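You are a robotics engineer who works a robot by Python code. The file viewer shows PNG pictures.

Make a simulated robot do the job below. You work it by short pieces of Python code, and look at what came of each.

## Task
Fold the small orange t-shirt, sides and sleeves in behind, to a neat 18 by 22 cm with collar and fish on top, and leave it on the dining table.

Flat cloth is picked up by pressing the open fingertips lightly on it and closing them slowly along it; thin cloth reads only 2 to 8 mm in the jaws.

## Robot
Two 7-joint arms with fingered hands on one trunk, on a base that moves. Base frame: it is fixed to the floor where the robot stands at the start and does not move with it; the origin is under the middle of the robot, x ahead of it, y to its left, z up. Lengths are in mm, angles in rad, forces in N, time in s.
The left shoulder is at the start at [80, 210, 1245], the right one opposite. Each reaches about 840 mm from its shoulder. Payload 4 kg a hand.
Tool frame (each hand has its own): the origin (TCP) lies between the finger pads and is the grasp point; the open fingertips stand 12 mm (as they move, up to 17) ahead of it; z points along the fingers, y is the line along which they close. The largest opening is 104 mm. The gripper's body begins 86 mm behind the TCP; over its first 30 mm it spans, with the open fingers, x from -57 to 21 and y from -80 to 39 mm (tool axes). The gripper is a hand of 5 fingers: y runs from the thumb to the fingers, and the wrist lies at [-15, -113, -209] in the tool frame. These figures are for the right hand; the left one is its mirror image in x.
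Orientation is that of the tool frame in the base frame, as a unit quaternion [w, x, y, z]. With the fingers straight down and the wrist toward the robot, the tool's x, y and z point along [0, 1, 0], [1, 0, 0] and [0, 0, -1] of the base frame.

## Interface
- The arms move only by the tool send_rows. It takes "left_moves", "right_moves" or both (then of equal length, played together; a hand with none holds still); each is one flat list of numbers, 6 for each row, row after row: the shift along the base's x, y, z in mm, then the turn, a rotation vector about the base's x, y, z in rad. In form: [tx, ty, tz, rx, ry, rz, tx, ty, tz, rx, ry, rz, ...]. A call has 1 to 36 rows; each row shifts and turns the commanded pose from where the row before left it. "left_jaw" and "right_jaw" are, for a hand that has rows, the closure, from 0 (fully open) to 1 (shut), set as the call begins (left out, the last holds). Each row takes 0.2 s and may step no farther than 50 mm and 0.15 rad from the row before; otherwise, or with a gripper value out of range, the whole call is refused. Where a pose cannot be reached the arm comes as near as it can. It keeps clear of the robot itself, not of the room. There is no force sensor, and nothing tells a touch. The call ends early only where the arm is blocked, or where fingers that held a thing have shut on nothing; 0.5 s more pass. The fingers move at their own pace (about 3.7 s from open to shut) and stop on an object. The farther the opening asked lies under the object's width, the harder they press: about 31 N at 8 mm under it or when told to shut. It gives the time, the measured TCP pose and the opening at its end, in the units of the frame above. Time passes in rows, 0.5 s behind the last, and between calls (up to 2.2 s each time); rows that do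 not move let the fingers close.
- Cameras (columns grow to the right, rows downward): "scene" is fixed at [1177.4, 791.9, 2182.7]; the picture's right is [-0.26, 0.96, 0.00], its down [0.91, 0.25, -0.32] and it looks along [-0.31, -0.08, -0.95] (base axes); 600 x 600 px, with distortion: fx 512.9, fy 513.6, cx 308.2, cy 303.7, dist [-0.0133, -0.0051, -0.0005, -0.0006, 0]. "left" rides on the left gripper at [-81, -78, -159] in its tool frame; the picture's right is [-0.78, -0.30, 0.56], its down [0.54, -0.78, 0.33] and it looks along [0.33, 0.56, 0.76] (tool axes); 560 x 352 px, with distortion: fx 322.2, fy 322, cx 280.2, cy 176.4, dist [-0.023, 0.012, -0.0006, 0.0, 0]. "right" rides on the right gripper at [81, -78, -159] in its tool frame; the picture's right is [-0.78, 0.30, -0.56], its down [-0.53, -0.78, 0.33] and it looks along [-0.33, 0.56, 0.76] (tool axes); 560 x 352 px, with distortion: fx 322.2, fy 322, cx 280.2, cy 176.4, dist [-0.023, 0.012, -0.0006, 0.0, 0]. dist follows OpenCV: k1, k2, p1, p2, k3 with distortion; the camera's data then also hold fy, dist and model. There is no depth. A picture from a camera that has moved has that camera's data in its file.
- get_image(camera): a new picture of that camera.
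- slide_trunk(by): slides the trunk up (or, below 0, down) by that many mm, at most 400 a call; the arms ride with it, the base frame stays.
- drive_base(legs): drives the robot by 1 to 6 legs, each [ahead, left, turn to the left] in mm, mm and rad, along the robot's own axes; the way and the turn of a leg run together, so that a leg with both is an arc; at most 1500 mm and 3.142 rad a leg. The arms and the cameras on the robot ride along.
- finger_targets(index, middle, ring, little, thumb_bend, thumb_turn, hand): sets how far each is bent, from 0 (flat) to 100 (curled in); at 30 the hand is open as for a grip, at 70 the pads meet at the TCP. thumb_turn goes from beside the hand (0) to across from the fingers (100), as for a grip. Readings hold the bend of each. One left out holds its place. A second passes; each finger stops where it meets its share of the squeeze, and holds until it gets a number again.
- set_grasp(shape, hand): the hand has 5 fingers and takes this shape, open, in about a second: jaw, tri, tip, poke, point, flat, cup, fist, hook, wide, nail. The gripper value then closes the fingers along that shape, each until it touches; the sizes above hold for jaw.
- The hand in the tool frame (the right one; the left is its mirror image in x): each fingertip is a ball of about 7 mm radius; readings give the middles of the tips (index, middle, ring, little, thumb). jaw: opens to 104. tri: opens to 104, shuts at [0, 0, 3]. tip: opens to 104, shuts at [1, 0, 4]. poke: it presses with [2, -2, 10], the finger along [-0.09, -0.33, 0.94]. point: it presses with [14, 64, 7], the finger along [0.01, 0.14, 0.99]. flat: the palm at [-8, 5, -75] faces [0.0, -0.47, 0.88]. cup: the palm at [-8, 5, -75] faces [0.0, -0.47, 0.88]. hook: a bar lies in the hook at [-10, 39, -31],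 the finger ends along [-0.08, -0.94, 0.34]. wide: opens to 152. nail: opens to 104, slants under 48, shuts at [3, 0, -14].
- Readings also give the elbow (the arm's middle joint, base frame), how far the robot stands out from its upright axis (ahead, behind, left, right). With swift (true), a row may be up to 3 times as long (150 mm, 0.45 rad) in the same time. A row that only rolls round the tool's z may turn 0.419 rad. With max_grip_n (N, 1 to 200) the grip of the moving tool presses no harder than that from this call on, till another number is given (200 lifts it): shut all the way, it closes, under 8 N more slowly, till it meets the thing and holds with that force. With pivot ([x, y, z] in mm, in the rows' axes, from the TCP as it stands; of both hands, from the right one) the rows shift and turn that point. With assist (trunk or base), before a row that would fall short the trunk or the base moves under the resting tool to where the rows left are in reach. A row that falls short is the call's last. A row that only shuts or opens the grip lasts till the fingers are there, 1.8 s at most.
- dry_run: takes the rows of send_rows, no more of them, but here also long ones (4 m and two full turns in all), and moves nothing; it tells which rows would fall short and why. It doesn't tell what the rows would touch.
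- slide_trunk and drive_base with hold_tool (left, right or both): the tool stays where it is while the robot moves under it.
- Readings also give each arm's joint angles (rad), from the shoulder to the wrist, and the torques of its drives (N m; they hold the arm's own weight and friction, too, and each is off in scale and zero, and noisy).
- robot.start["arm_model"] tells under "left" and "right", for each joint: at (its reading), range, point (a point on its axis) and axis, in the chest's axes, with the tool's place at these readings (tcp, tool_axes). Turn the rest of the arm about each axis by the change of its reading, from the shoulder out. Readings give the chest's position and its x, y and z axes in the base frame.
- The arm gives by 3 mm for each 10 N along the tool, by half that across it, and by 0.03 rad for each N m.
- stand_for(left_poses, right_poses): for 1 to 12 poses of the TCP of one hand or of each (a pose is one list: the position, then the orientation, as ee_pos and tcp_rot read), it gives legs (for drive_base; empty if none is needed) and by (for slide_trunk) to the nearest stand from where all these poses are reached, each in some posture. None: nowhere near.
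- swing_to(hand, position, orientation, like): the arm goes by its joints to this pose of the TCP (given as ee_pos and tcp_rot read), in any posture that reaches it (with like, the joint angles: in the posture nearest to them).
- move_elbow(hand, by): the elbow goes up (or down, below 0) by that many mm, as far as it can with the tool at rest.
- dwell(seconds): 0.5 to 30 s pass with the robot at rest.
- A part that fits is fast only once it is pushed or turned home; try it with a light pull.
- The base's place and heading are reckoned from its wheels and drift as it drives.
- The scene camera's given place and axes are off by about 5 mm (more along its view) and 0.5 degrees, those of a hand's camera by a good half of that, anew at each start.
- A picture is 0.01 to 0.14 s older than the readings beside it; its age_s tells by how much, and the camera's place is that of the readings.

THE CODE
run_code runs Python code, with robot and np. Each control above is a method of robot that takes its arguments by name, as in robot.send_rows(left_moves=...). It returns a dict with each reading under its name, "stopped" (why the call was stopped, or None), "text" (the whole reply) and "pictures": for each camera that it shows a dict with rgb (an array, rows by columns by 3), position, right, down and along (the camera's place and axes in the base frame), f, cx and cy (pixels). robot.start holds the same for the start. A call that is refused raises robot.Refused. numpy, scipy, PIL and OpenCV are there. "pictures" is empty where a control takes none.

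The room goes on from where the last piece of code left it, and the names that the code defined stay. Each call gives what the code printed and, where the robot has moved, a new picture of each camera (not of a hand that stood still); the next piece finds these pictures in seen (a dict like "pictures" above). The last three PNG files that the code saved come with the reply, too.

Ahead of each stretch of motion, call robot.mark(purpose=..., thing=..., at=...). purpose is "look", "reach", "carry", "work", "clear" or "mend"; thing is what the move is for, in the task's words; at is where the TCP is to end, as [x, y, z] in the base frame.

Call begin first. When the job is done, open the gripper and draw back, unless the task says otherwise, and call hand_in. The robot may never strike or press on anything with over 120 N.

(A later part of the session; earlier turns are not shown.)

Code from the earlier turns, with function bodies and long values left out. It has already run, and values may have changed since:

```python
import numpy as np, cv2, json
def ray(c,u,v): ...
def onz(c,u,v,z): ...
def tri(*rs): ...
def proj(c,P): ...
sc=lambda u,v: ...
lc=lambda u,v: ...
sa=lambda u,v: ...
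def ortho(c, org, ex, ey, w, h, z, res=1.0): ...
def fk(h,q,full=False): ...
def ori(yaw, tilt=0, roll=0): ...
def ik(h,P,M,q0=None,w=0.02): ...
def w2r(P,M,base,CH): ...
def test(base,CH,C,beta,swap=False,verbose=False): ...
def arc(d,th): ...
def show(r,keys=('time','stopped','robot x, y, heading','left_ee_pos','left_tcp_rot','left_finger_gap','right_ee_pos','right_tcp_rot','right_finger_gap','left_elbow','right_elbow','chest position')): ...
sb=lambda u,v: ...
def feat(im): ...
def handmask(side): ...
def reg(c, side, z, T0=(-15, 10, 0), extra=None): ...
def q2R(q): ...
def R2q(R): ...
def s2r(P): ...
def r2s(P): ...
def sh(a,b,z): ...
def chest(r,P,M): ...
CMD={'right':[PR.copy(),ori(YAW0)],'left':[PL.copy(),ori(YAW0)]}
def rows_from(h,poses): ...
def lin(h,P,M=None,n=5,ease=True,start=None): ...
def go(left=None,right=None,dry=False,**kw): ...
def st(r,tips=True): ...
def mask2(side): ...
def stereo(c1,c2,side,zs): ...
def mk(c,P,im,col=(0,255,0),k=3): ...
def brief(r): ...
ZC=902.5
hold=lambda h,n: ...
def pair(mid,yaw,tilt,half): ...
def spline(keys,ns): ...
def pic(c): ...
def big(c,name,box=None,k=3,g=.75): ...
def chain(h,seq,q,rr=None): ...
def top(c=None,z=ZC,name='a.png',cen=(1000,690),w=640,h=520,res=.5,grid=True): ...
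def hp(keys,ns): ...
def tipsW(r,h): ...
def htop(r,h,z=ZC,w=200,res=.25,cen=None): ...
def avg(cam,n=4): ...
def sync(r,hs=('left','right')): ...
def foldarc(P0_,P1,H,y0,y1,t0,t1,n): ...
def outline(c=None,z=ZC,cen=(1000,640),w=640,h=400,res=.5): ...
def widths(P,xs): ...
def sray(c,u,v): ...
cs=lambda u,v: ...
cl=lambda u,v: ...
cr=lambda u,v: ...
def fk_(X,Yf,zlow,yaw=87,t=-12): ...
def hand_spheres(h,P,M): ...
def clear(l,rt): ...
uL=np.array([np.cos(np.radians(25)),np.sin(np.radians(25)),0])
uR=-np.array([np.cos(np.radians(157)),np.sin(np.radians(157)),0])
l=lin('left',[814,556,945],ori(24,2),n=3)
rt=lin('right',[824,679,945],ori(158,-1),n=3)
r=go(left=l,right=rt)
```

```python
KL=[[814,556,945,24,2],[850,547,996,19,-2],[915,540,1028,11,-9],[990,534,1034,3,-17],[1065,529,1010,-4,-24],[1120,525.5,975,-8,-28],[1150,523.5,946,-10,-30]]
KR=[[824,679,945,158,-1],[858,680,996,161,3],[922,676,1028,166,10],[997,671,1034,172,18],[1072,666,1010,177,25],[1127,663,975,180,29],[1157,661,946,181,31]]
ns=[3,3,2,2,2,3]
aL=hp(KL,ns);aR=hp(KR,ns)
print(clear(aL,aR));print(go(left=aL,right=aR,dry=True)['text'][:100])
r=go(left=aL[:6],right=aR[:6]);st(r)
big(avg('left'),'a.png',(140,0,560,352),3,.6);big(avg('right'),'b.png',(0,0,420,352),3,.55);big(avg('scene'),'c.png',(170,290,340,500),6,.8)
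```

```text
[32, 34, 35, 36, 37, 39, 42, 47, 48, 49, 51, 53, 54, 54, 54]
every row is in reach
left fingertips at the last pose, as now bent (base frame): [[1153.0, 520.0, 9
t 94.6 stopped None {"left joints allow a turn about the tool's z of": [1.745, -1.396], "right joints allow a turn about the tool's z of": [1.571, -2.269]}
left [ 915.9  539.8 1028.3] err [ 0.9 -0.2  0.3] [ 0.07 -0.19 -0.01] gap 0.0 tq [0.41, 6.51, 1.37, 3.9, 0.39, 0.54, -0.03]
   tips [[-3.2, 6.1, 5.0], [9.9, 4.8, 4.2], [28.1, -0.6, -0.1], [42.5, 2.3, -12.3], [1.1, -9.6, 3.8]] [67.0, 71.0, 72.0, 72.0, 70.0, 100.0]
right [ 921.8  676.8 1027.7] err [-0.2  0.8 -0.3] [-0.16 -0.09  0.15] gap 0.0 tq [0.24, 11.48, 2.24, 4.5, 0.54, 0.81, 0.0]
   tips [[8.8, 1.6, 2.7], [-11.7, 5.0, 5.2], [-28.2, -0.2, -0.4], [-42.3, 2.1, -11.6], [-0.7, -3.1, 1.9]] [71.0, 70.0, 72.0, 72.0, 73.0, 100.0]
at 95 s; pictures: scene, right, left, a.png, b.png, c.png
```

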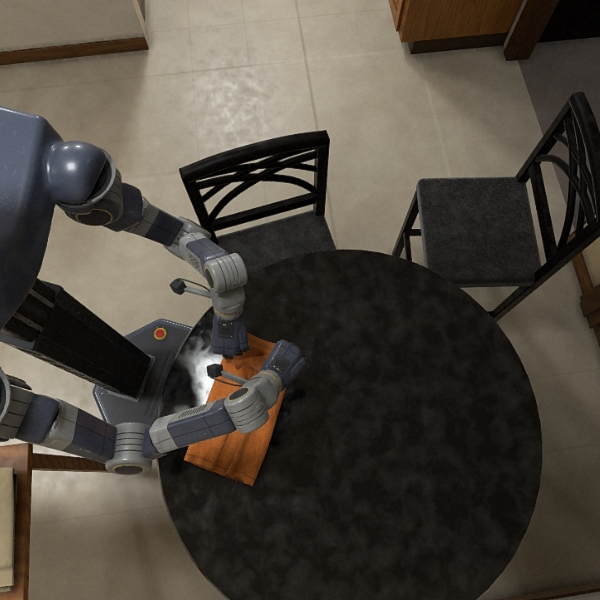

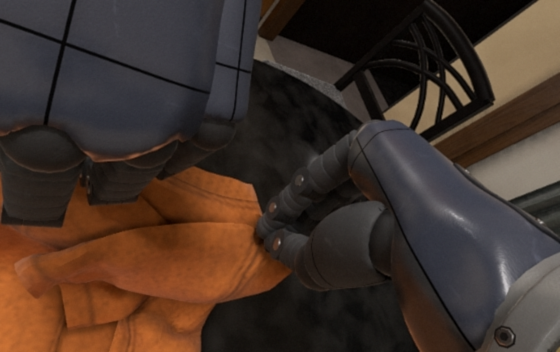

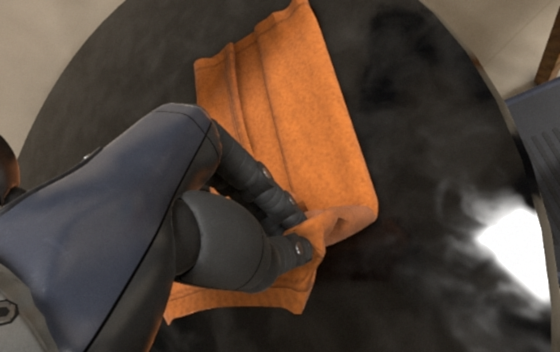

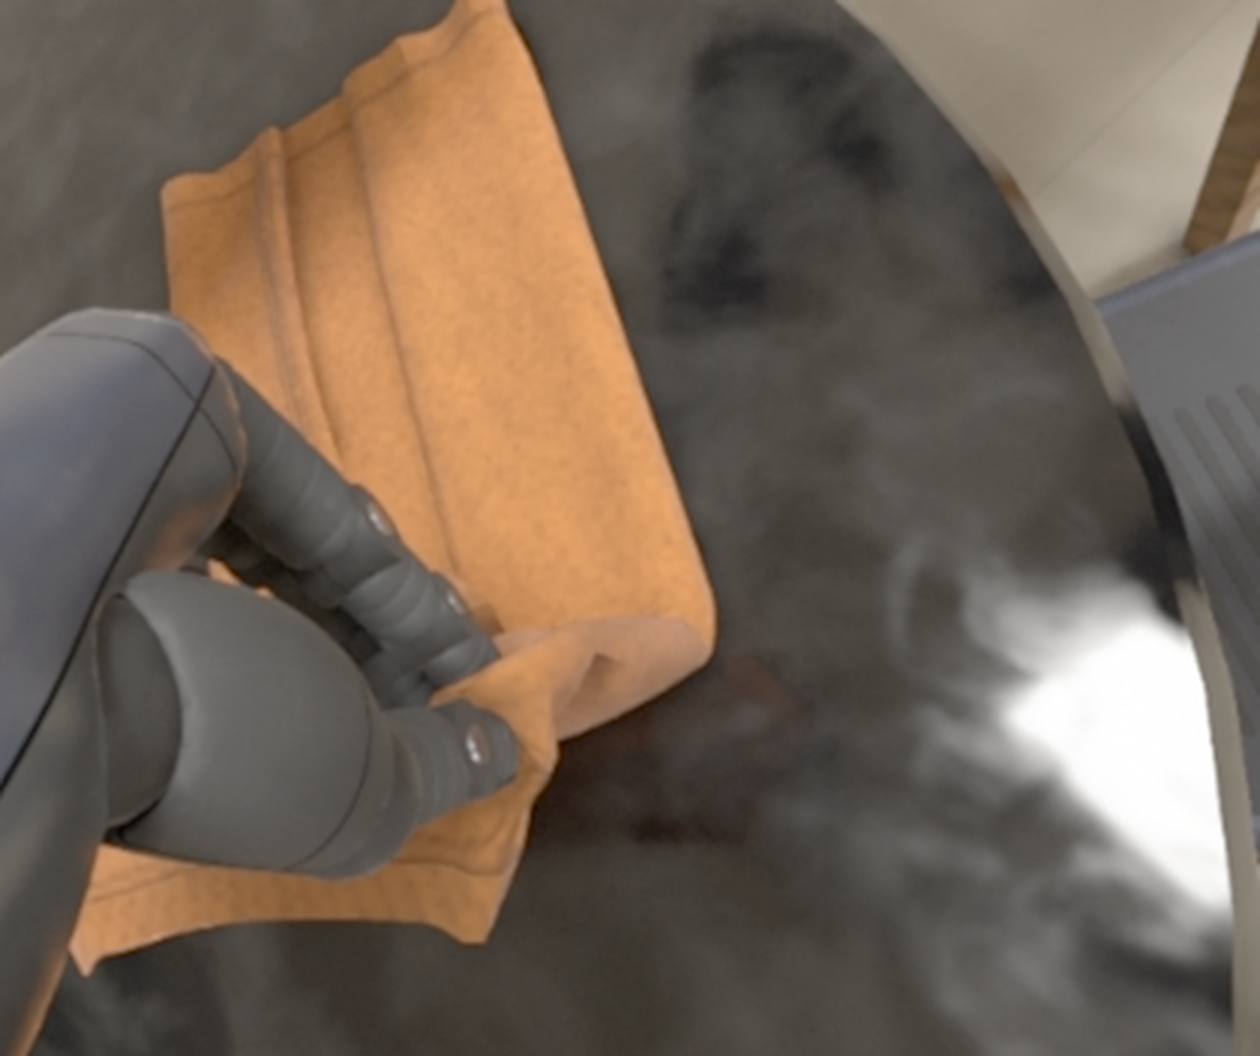

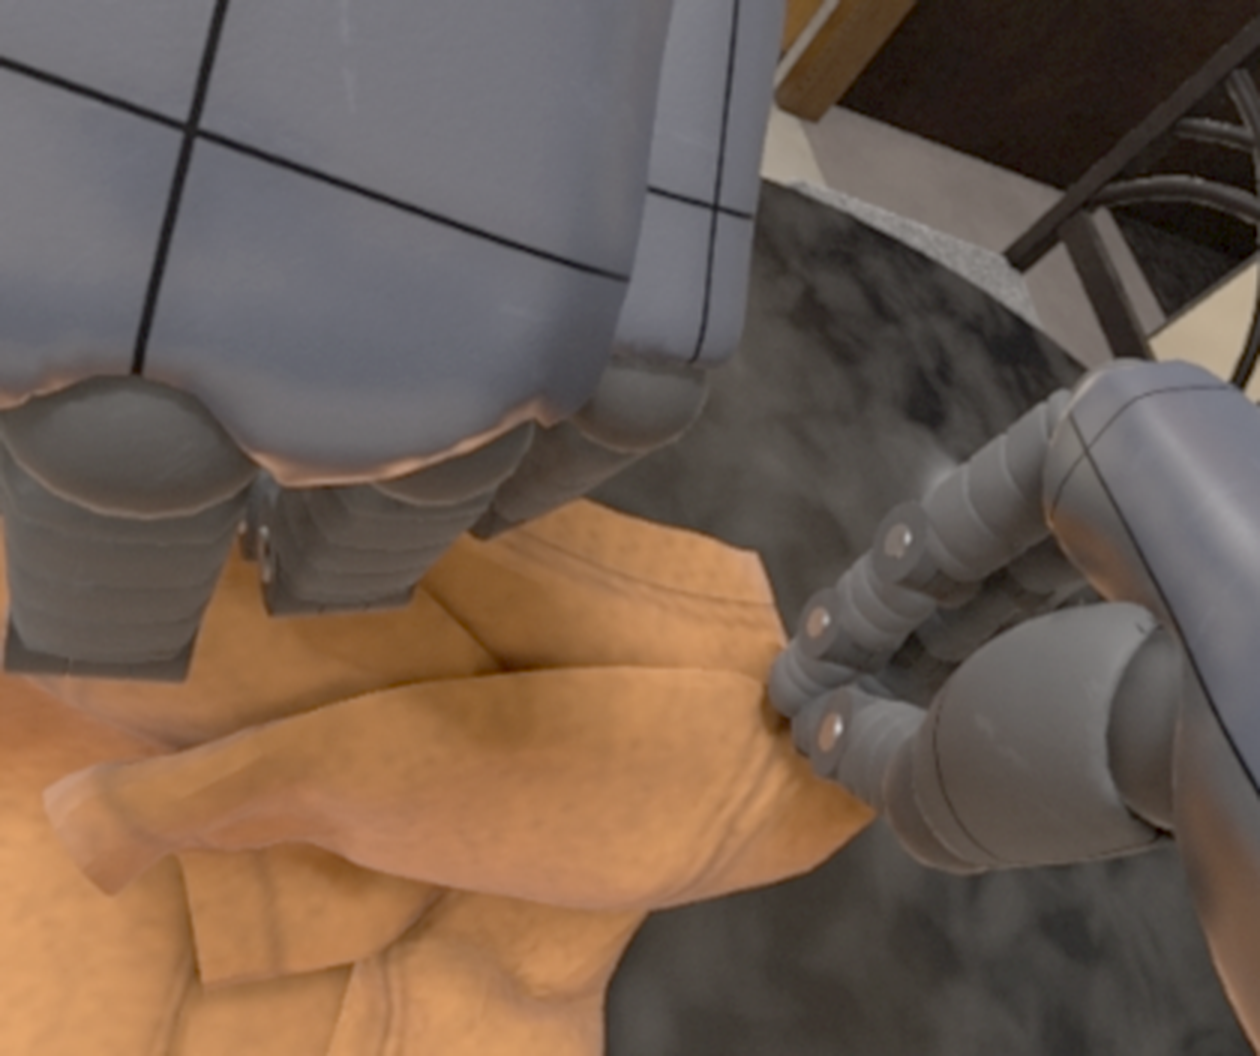

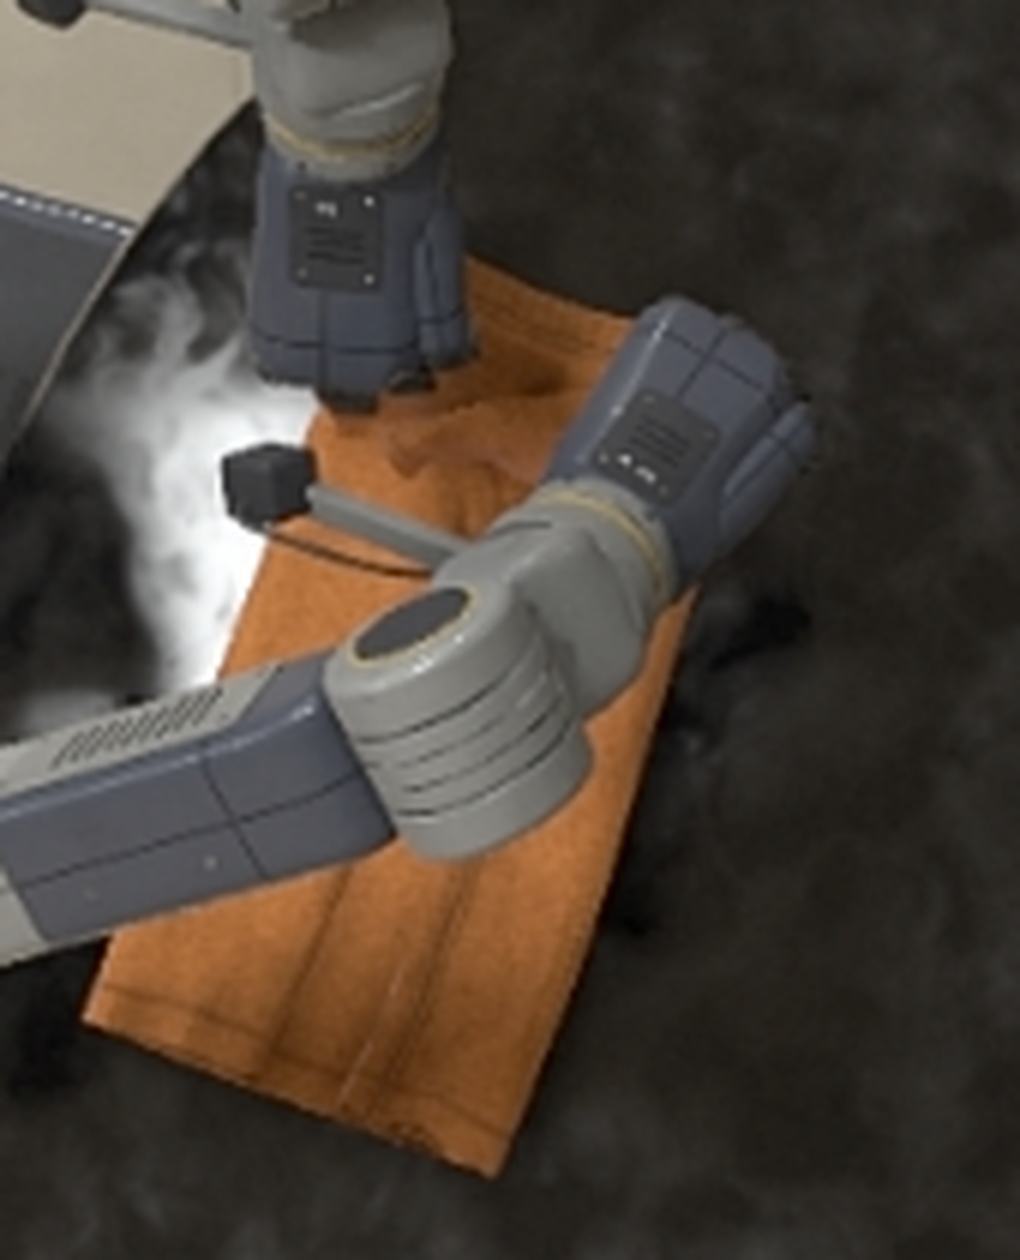

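```python
r=go(left=aL[6:],right=aR[6:]);st(r)
big(avg('left'),'a.png',(140,0,560,352),3,.6);big(avg('right'),'b.png',(0,0,420,352),3,.55);_=top(avg('scene'),ZC+8,'c.png',(1100,600),400,320,.33)
```

```text
t 97.4 stopped None {"left joints allow a turn about the tool's z of": [0.873, -1.222], "right joints allow a turn about the tool's z of": [1.92, -1.396]}
left [1151.1  523.2  946.1] err [ 1.1 -0.3  0.1] [-0.07  0.21 -0.06] gap 0.0 tq [0.09, 13.04, 2.7, 4.44, 0.17, 0.21, -0.02]
   tips [[-3.2, 6.1, 5.0], [9.9, 4.8, 4.2], [28.1, -0.6, -0.1], [42.5, 2.3, -12.3], [1.1, -9.6, 3.8]] [67.0, 71.0, 72.0, 72.0, 70.0, 100.0]
right [1156.4  661.6  945.1] err [-0.6  0.6 -0.9] [-0.23 -0.16 -0.01] gap 0.0 tq [0.01, 11.23, 1.27, 4.65, 1.13, -0.06, 0.02]
   tips [[8.8, 1.6, 2.7], [-11.7, 5.0, 5.2], [-28.2, -0.2, -0.4], [-42.3, 2.1, -11.6], [-0.7, -3.1, 1.9]] [71.0, 70.0, 72.0, 72.0, 73.0, 100.0]
at 97 s; pictures: scene, right, left, a.png, b.png, c.png
```

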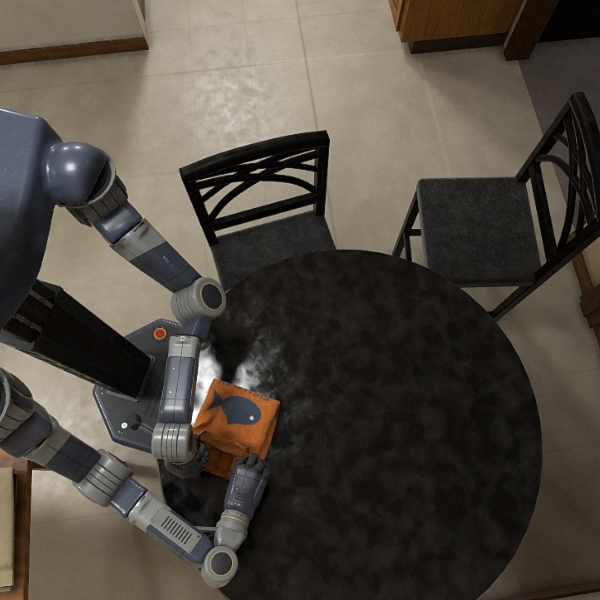

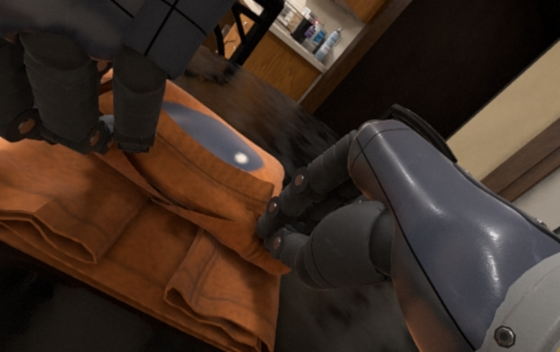

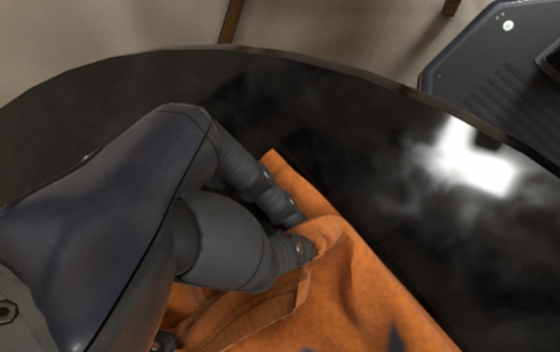

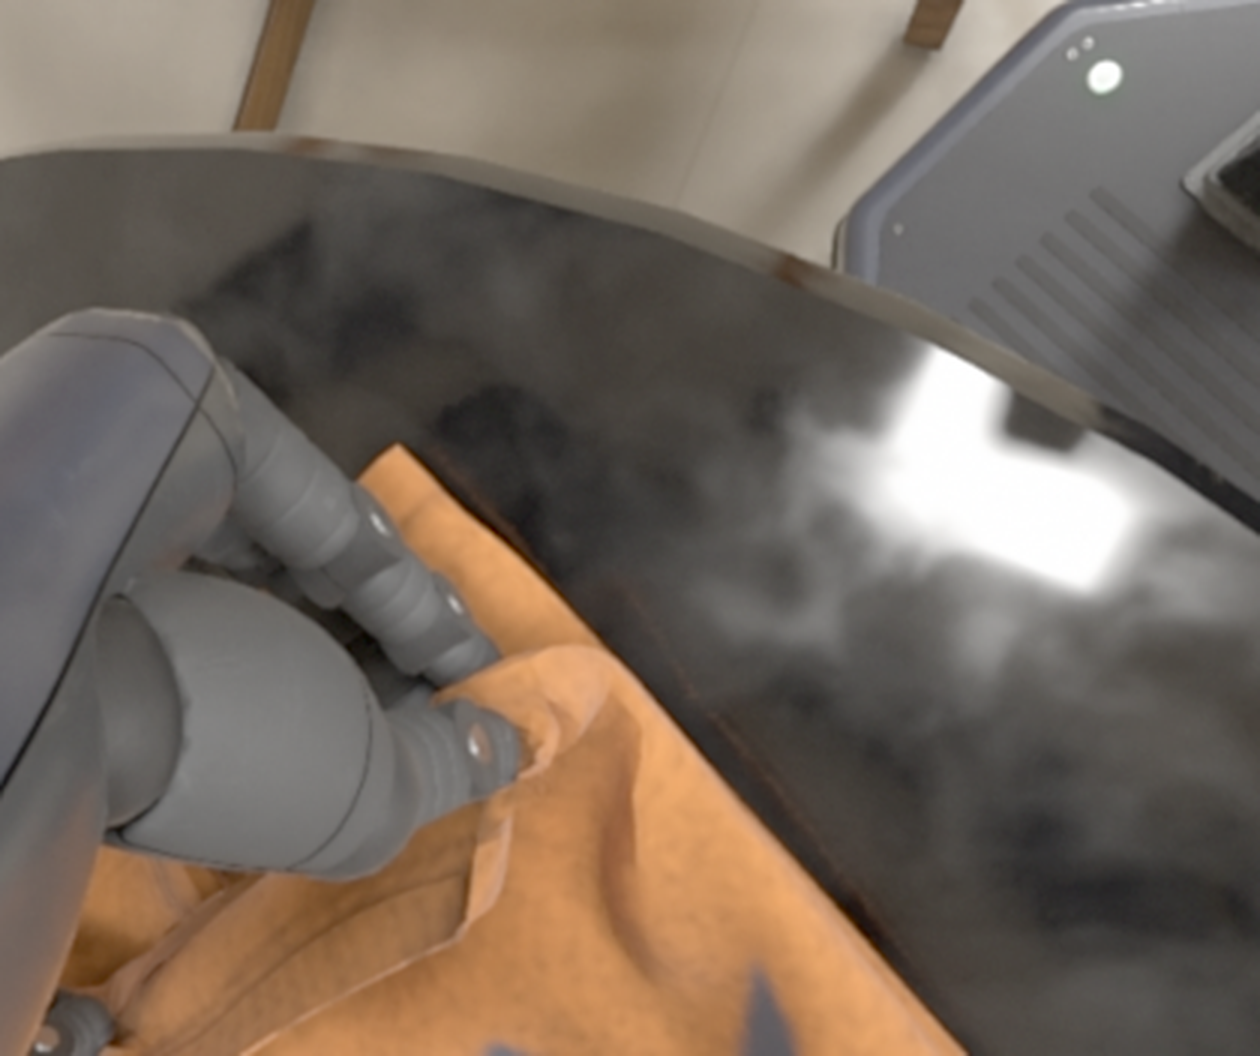

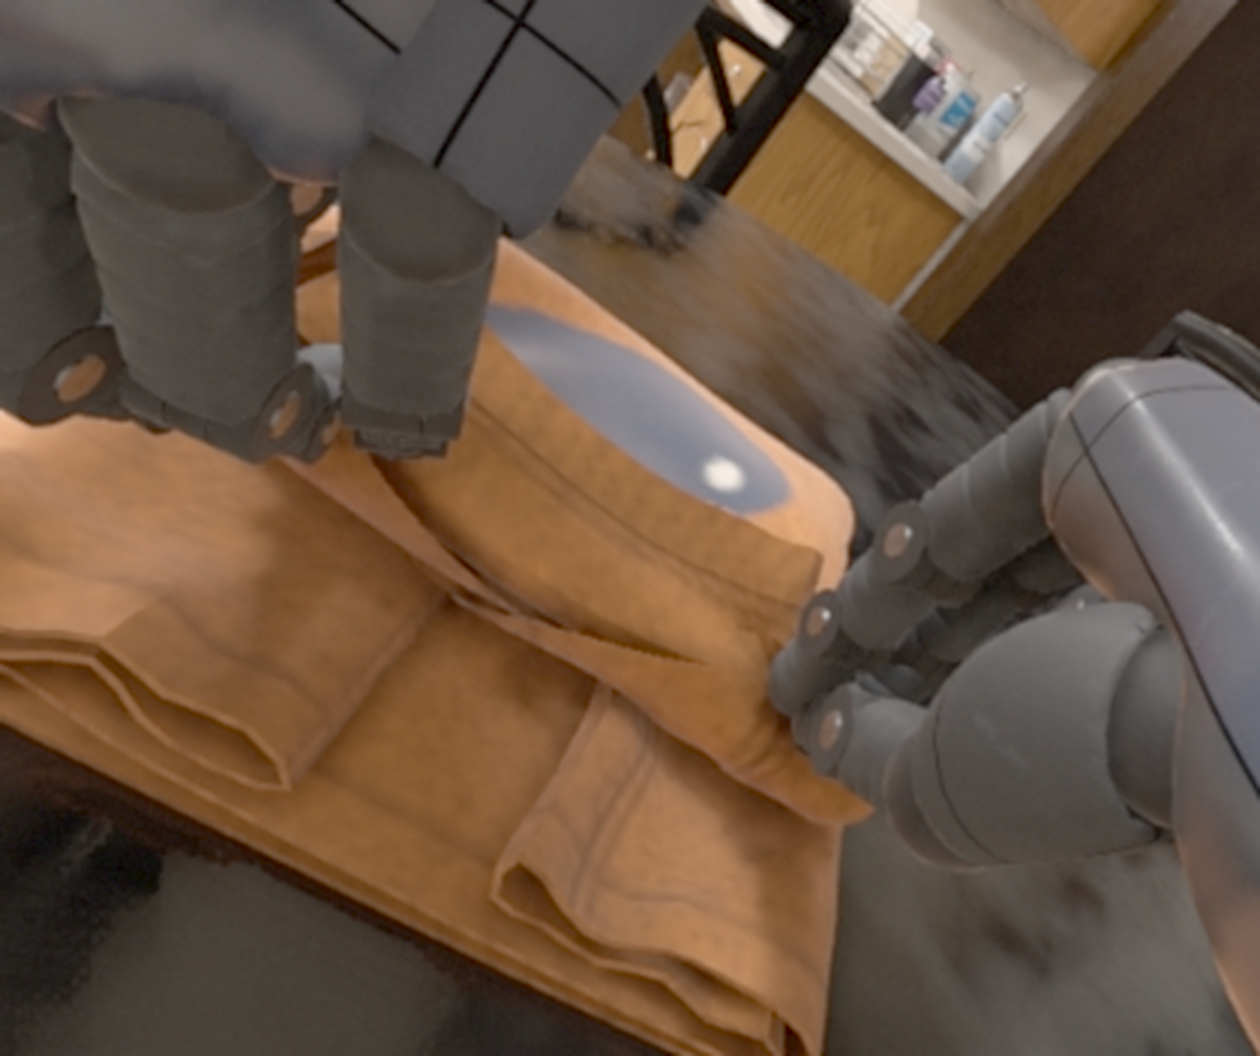

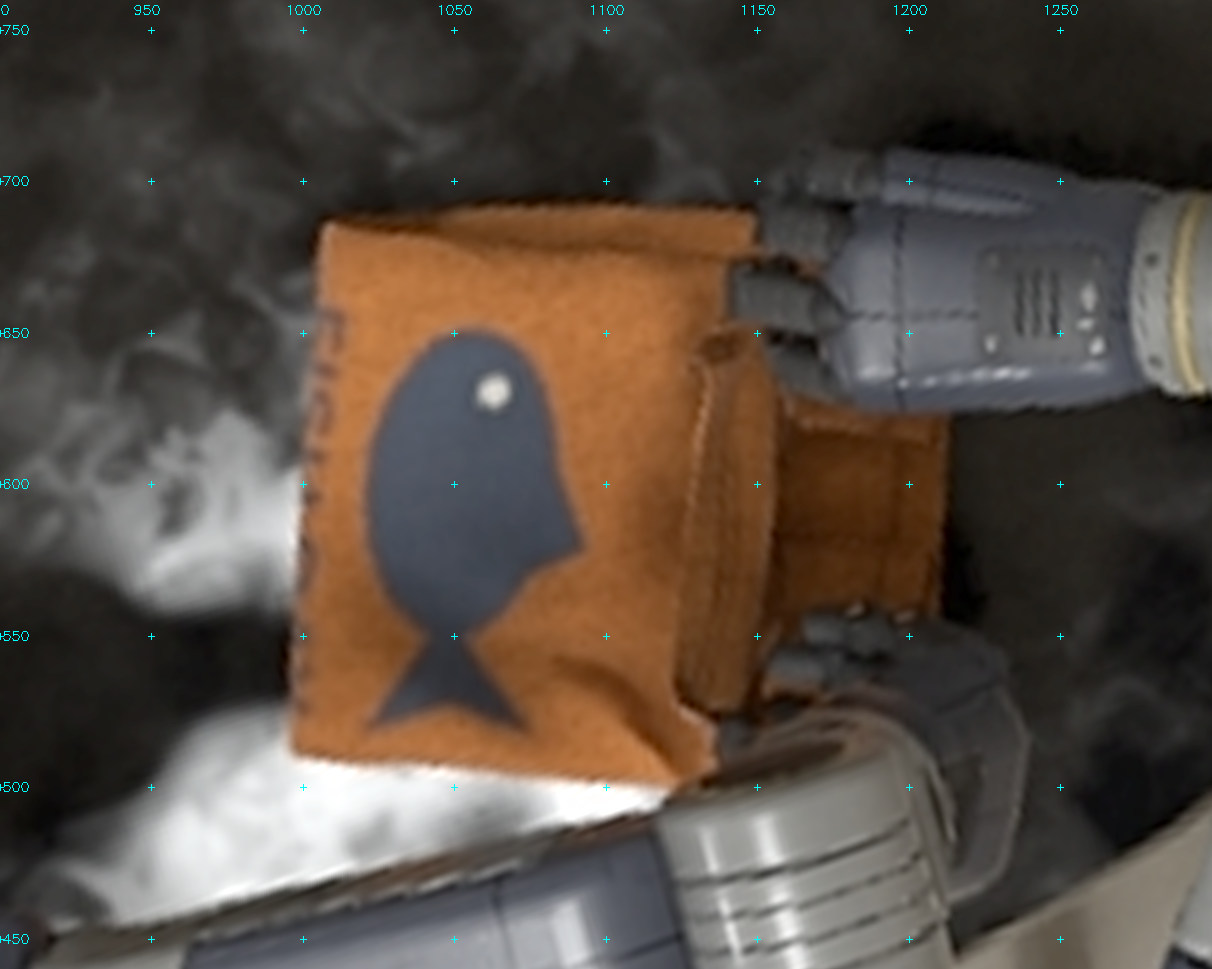

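```python
l=lin('left',[1156,528,939],ori(-10,-42),n=4);rt=lin('right',[1162,662,937.5],ori(181,44),n=4)
l2=hp([[1156,528,939,-10,-42],[1180,526,939,-10,-37],[1205,524,944,-8,-28],[1210,520,985,0,-15]],[3,3,3])
r2=hp([[1162,662,937.5,181,44],[1186,660,937.5,181,42],[1212,658,941,180,38],[1235,658,985,172,30]],[3,3,3])
print(clear(l+l2,rt+r2));print(go(left=l+l2,right=rt+r2,dry=True)['text'][:500])
```

```text
[54, 54, 54, 54, 55, 55, 56, 57, 57, 56, 52, 47, 44]
every row is in reach
left fingertips at the last pose, as now bent (base frame): [[1215.0, 517.0, 979.0], [1214.0, 530.0, 980.0], [1210.0, 548.0, 985.0], [1216.0, 563.0, 996.0], [1201.0, 521.0, 984.0]]
right fingertips at the last pose, as now bent (base frame): [[1231.0, 649.0, 983.0], [1229.0, 670.0, 983.0], [1238.0, 686.0, 985.0], [1244.0, 699.0, 996.0], [1236.0, 658.0, 981.0]]
at 97 s; pictures: scene
```

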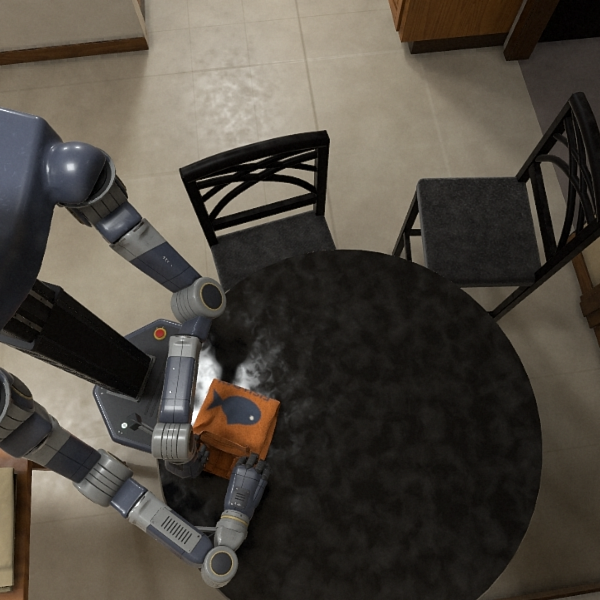

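```python
r=go(left=l,right=rt);st(r)
big(avg('left'),'a.png',(140,100,460,352),4,.6);big(avg('right'),'b.png',(0,0,420,352),3,.55);_=top(avg('scene'),ZC+8,'c.png',(1100,600),400,320,.33)
```

```text
t 98.6 stopped None {"left joints allow a turn about the tool's z of": [0.524, -0.698], "right joints allow a turn about the tool's z of": [1.92, -1.047]}
left [1157.   527.8  939.8] err [ 1.  -0.2  0.8] [ 0.09 -0.02  0.06] gap 0.0 tq [0.72, 14.74, 2.43, 3.98, -0.06, 0.03, -0.07]
   tips [[-3.2, 6.1, 5.0], [9.9, 4.8, 4.2], [28.1, -0.6, -0.1], [42.5, 2.3, -12.3], [1.1, -9.6, 3.8]] [68.0, 71.0, 72.0, 72.0, 70.0, 100.0]
right [1161.7  662.7  937.8] err [-0.3  0.7  0.3] [ 0.18  0.03 -0.11] gap 0.0 tq [0.0, 10.85, 0.85, 4.56, 1.0, -0.3, 0.04]
   tips [[8.8, 1.6, 2.7], [-11.7, 5.0, 5.2], [-28.2, -0.2, -0.4], [-42.3, 2.1, -11.6], [-0.7, -3.1, 1.9]] [71.0, 70.0, 72.0, 72.0, 73.0, 100.0]
at 99 s; pictures: scene, right, left, a.png, b.png, c.png
```

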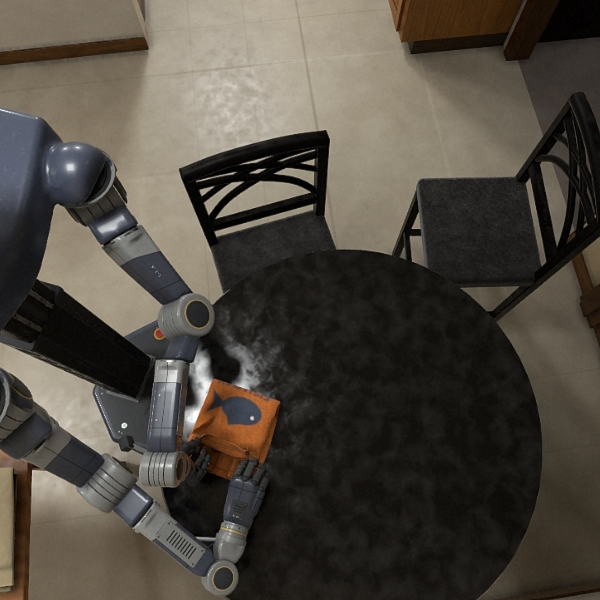

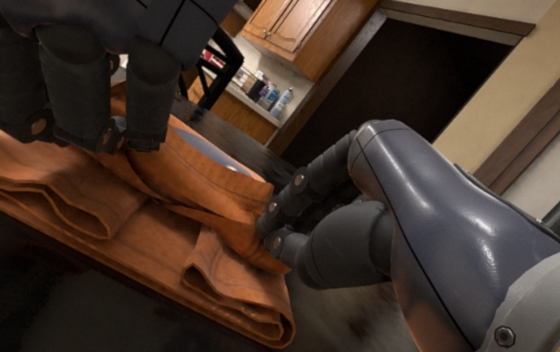

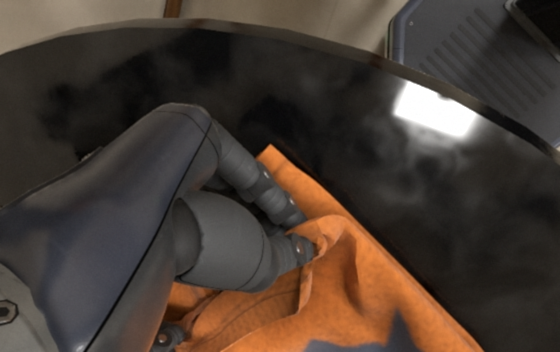

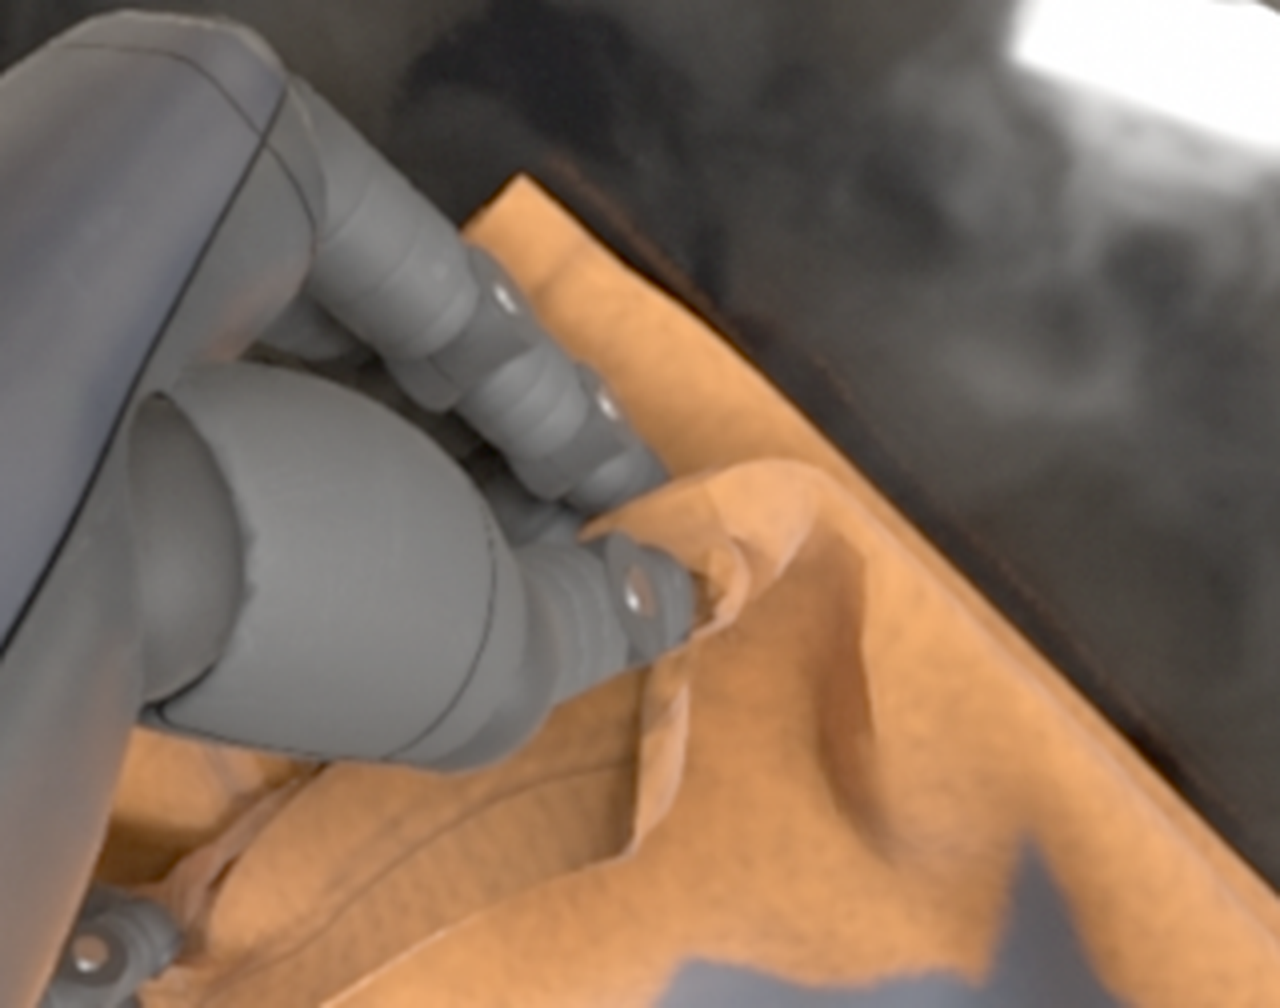

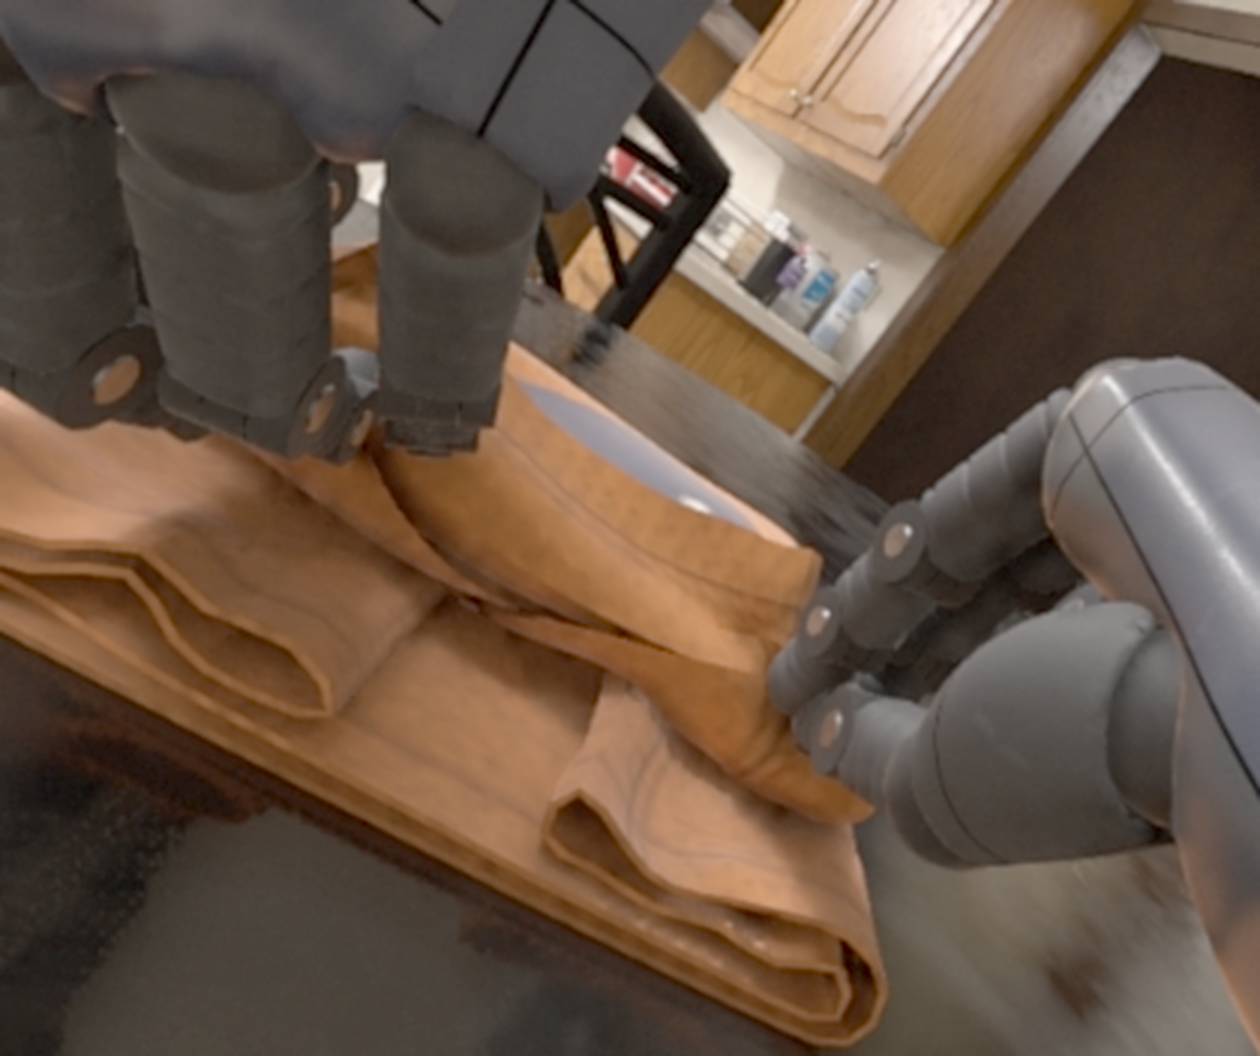

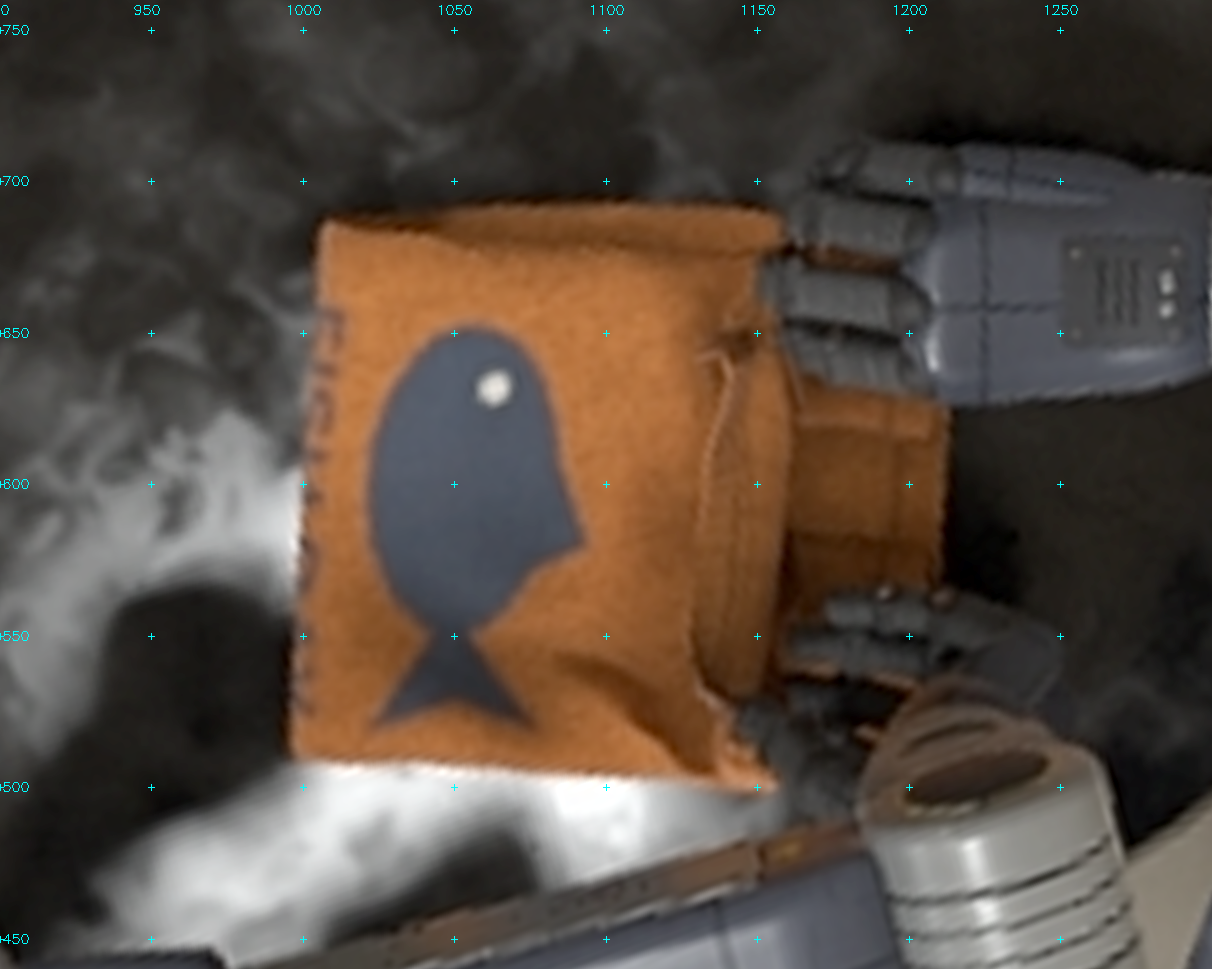

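```python
robot.mark(purpose='clear',thing='orange t-shirt, last fold',at=[1235,658,985])
l2=hp([[1156,528,939,-10,-42],[1180,526,940,-10,-36],[1205,524,944,-8,-28],[1210,520,985,0,-15]],[3,3,3])
r=go(left=hold('left',1)+l2,right=hold('right',1)+r2,left_jaw=.83,right_jaw=.83);st(r)
big(avg('left'),'a.png',(140,100,560,352),3,.7);big(avg('right'),'b.png',(0,0,420,352),3,.55);_=top(avg('scene'),ZC+8,'c.png',(1100,600),400,320,.33)
```

```text
t 102.1 stopped None {"left joints allow a turn about the tool's z of": [1.047, -1.396], "right joints allow a turn about the tool's z of": [2.443, -1.571]}
left [1210.8  519.9  985.3] err [ 0.8 -0.1  0.3] [-0.2  -0.05 -0.3 ] gap 17.9 tq [0.51, 12.86, 2.98, 4.64, 0.11, 0.55, -0.02]
   tips [[-6.2, 16.1, 4.9], [11.1, 15.6, 4.7], [28.1, 15.6, -0.1], [43.0, 18.0, -12.6], [-0.3, -17.1, 3.5]] [63.0, 63.0, 63.0, 63.0, 63.0, 100.0]
right [1234.6  658.3  984.9] err [-0.4  0.3 -0.1] [ 0.    0.06 -0.14] gap 18.2 tq [-0.09, 10.62, 1.38, 4.7, 1.15, -0.12, 0.03]
   tips [[6.0, 16.4, 3.8], [-11.3, 16.3, 4.0], [-26.7, 16.2, 0.7], [-42.6, 17.5, -12.3], [-0.2, -16.9, 3.1]] [64.0, 63.0, 63.0, 63.0, 63.0, 100.0]
at 102 s; pictures: scene, right, left, a.png, b.png, c.png
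```

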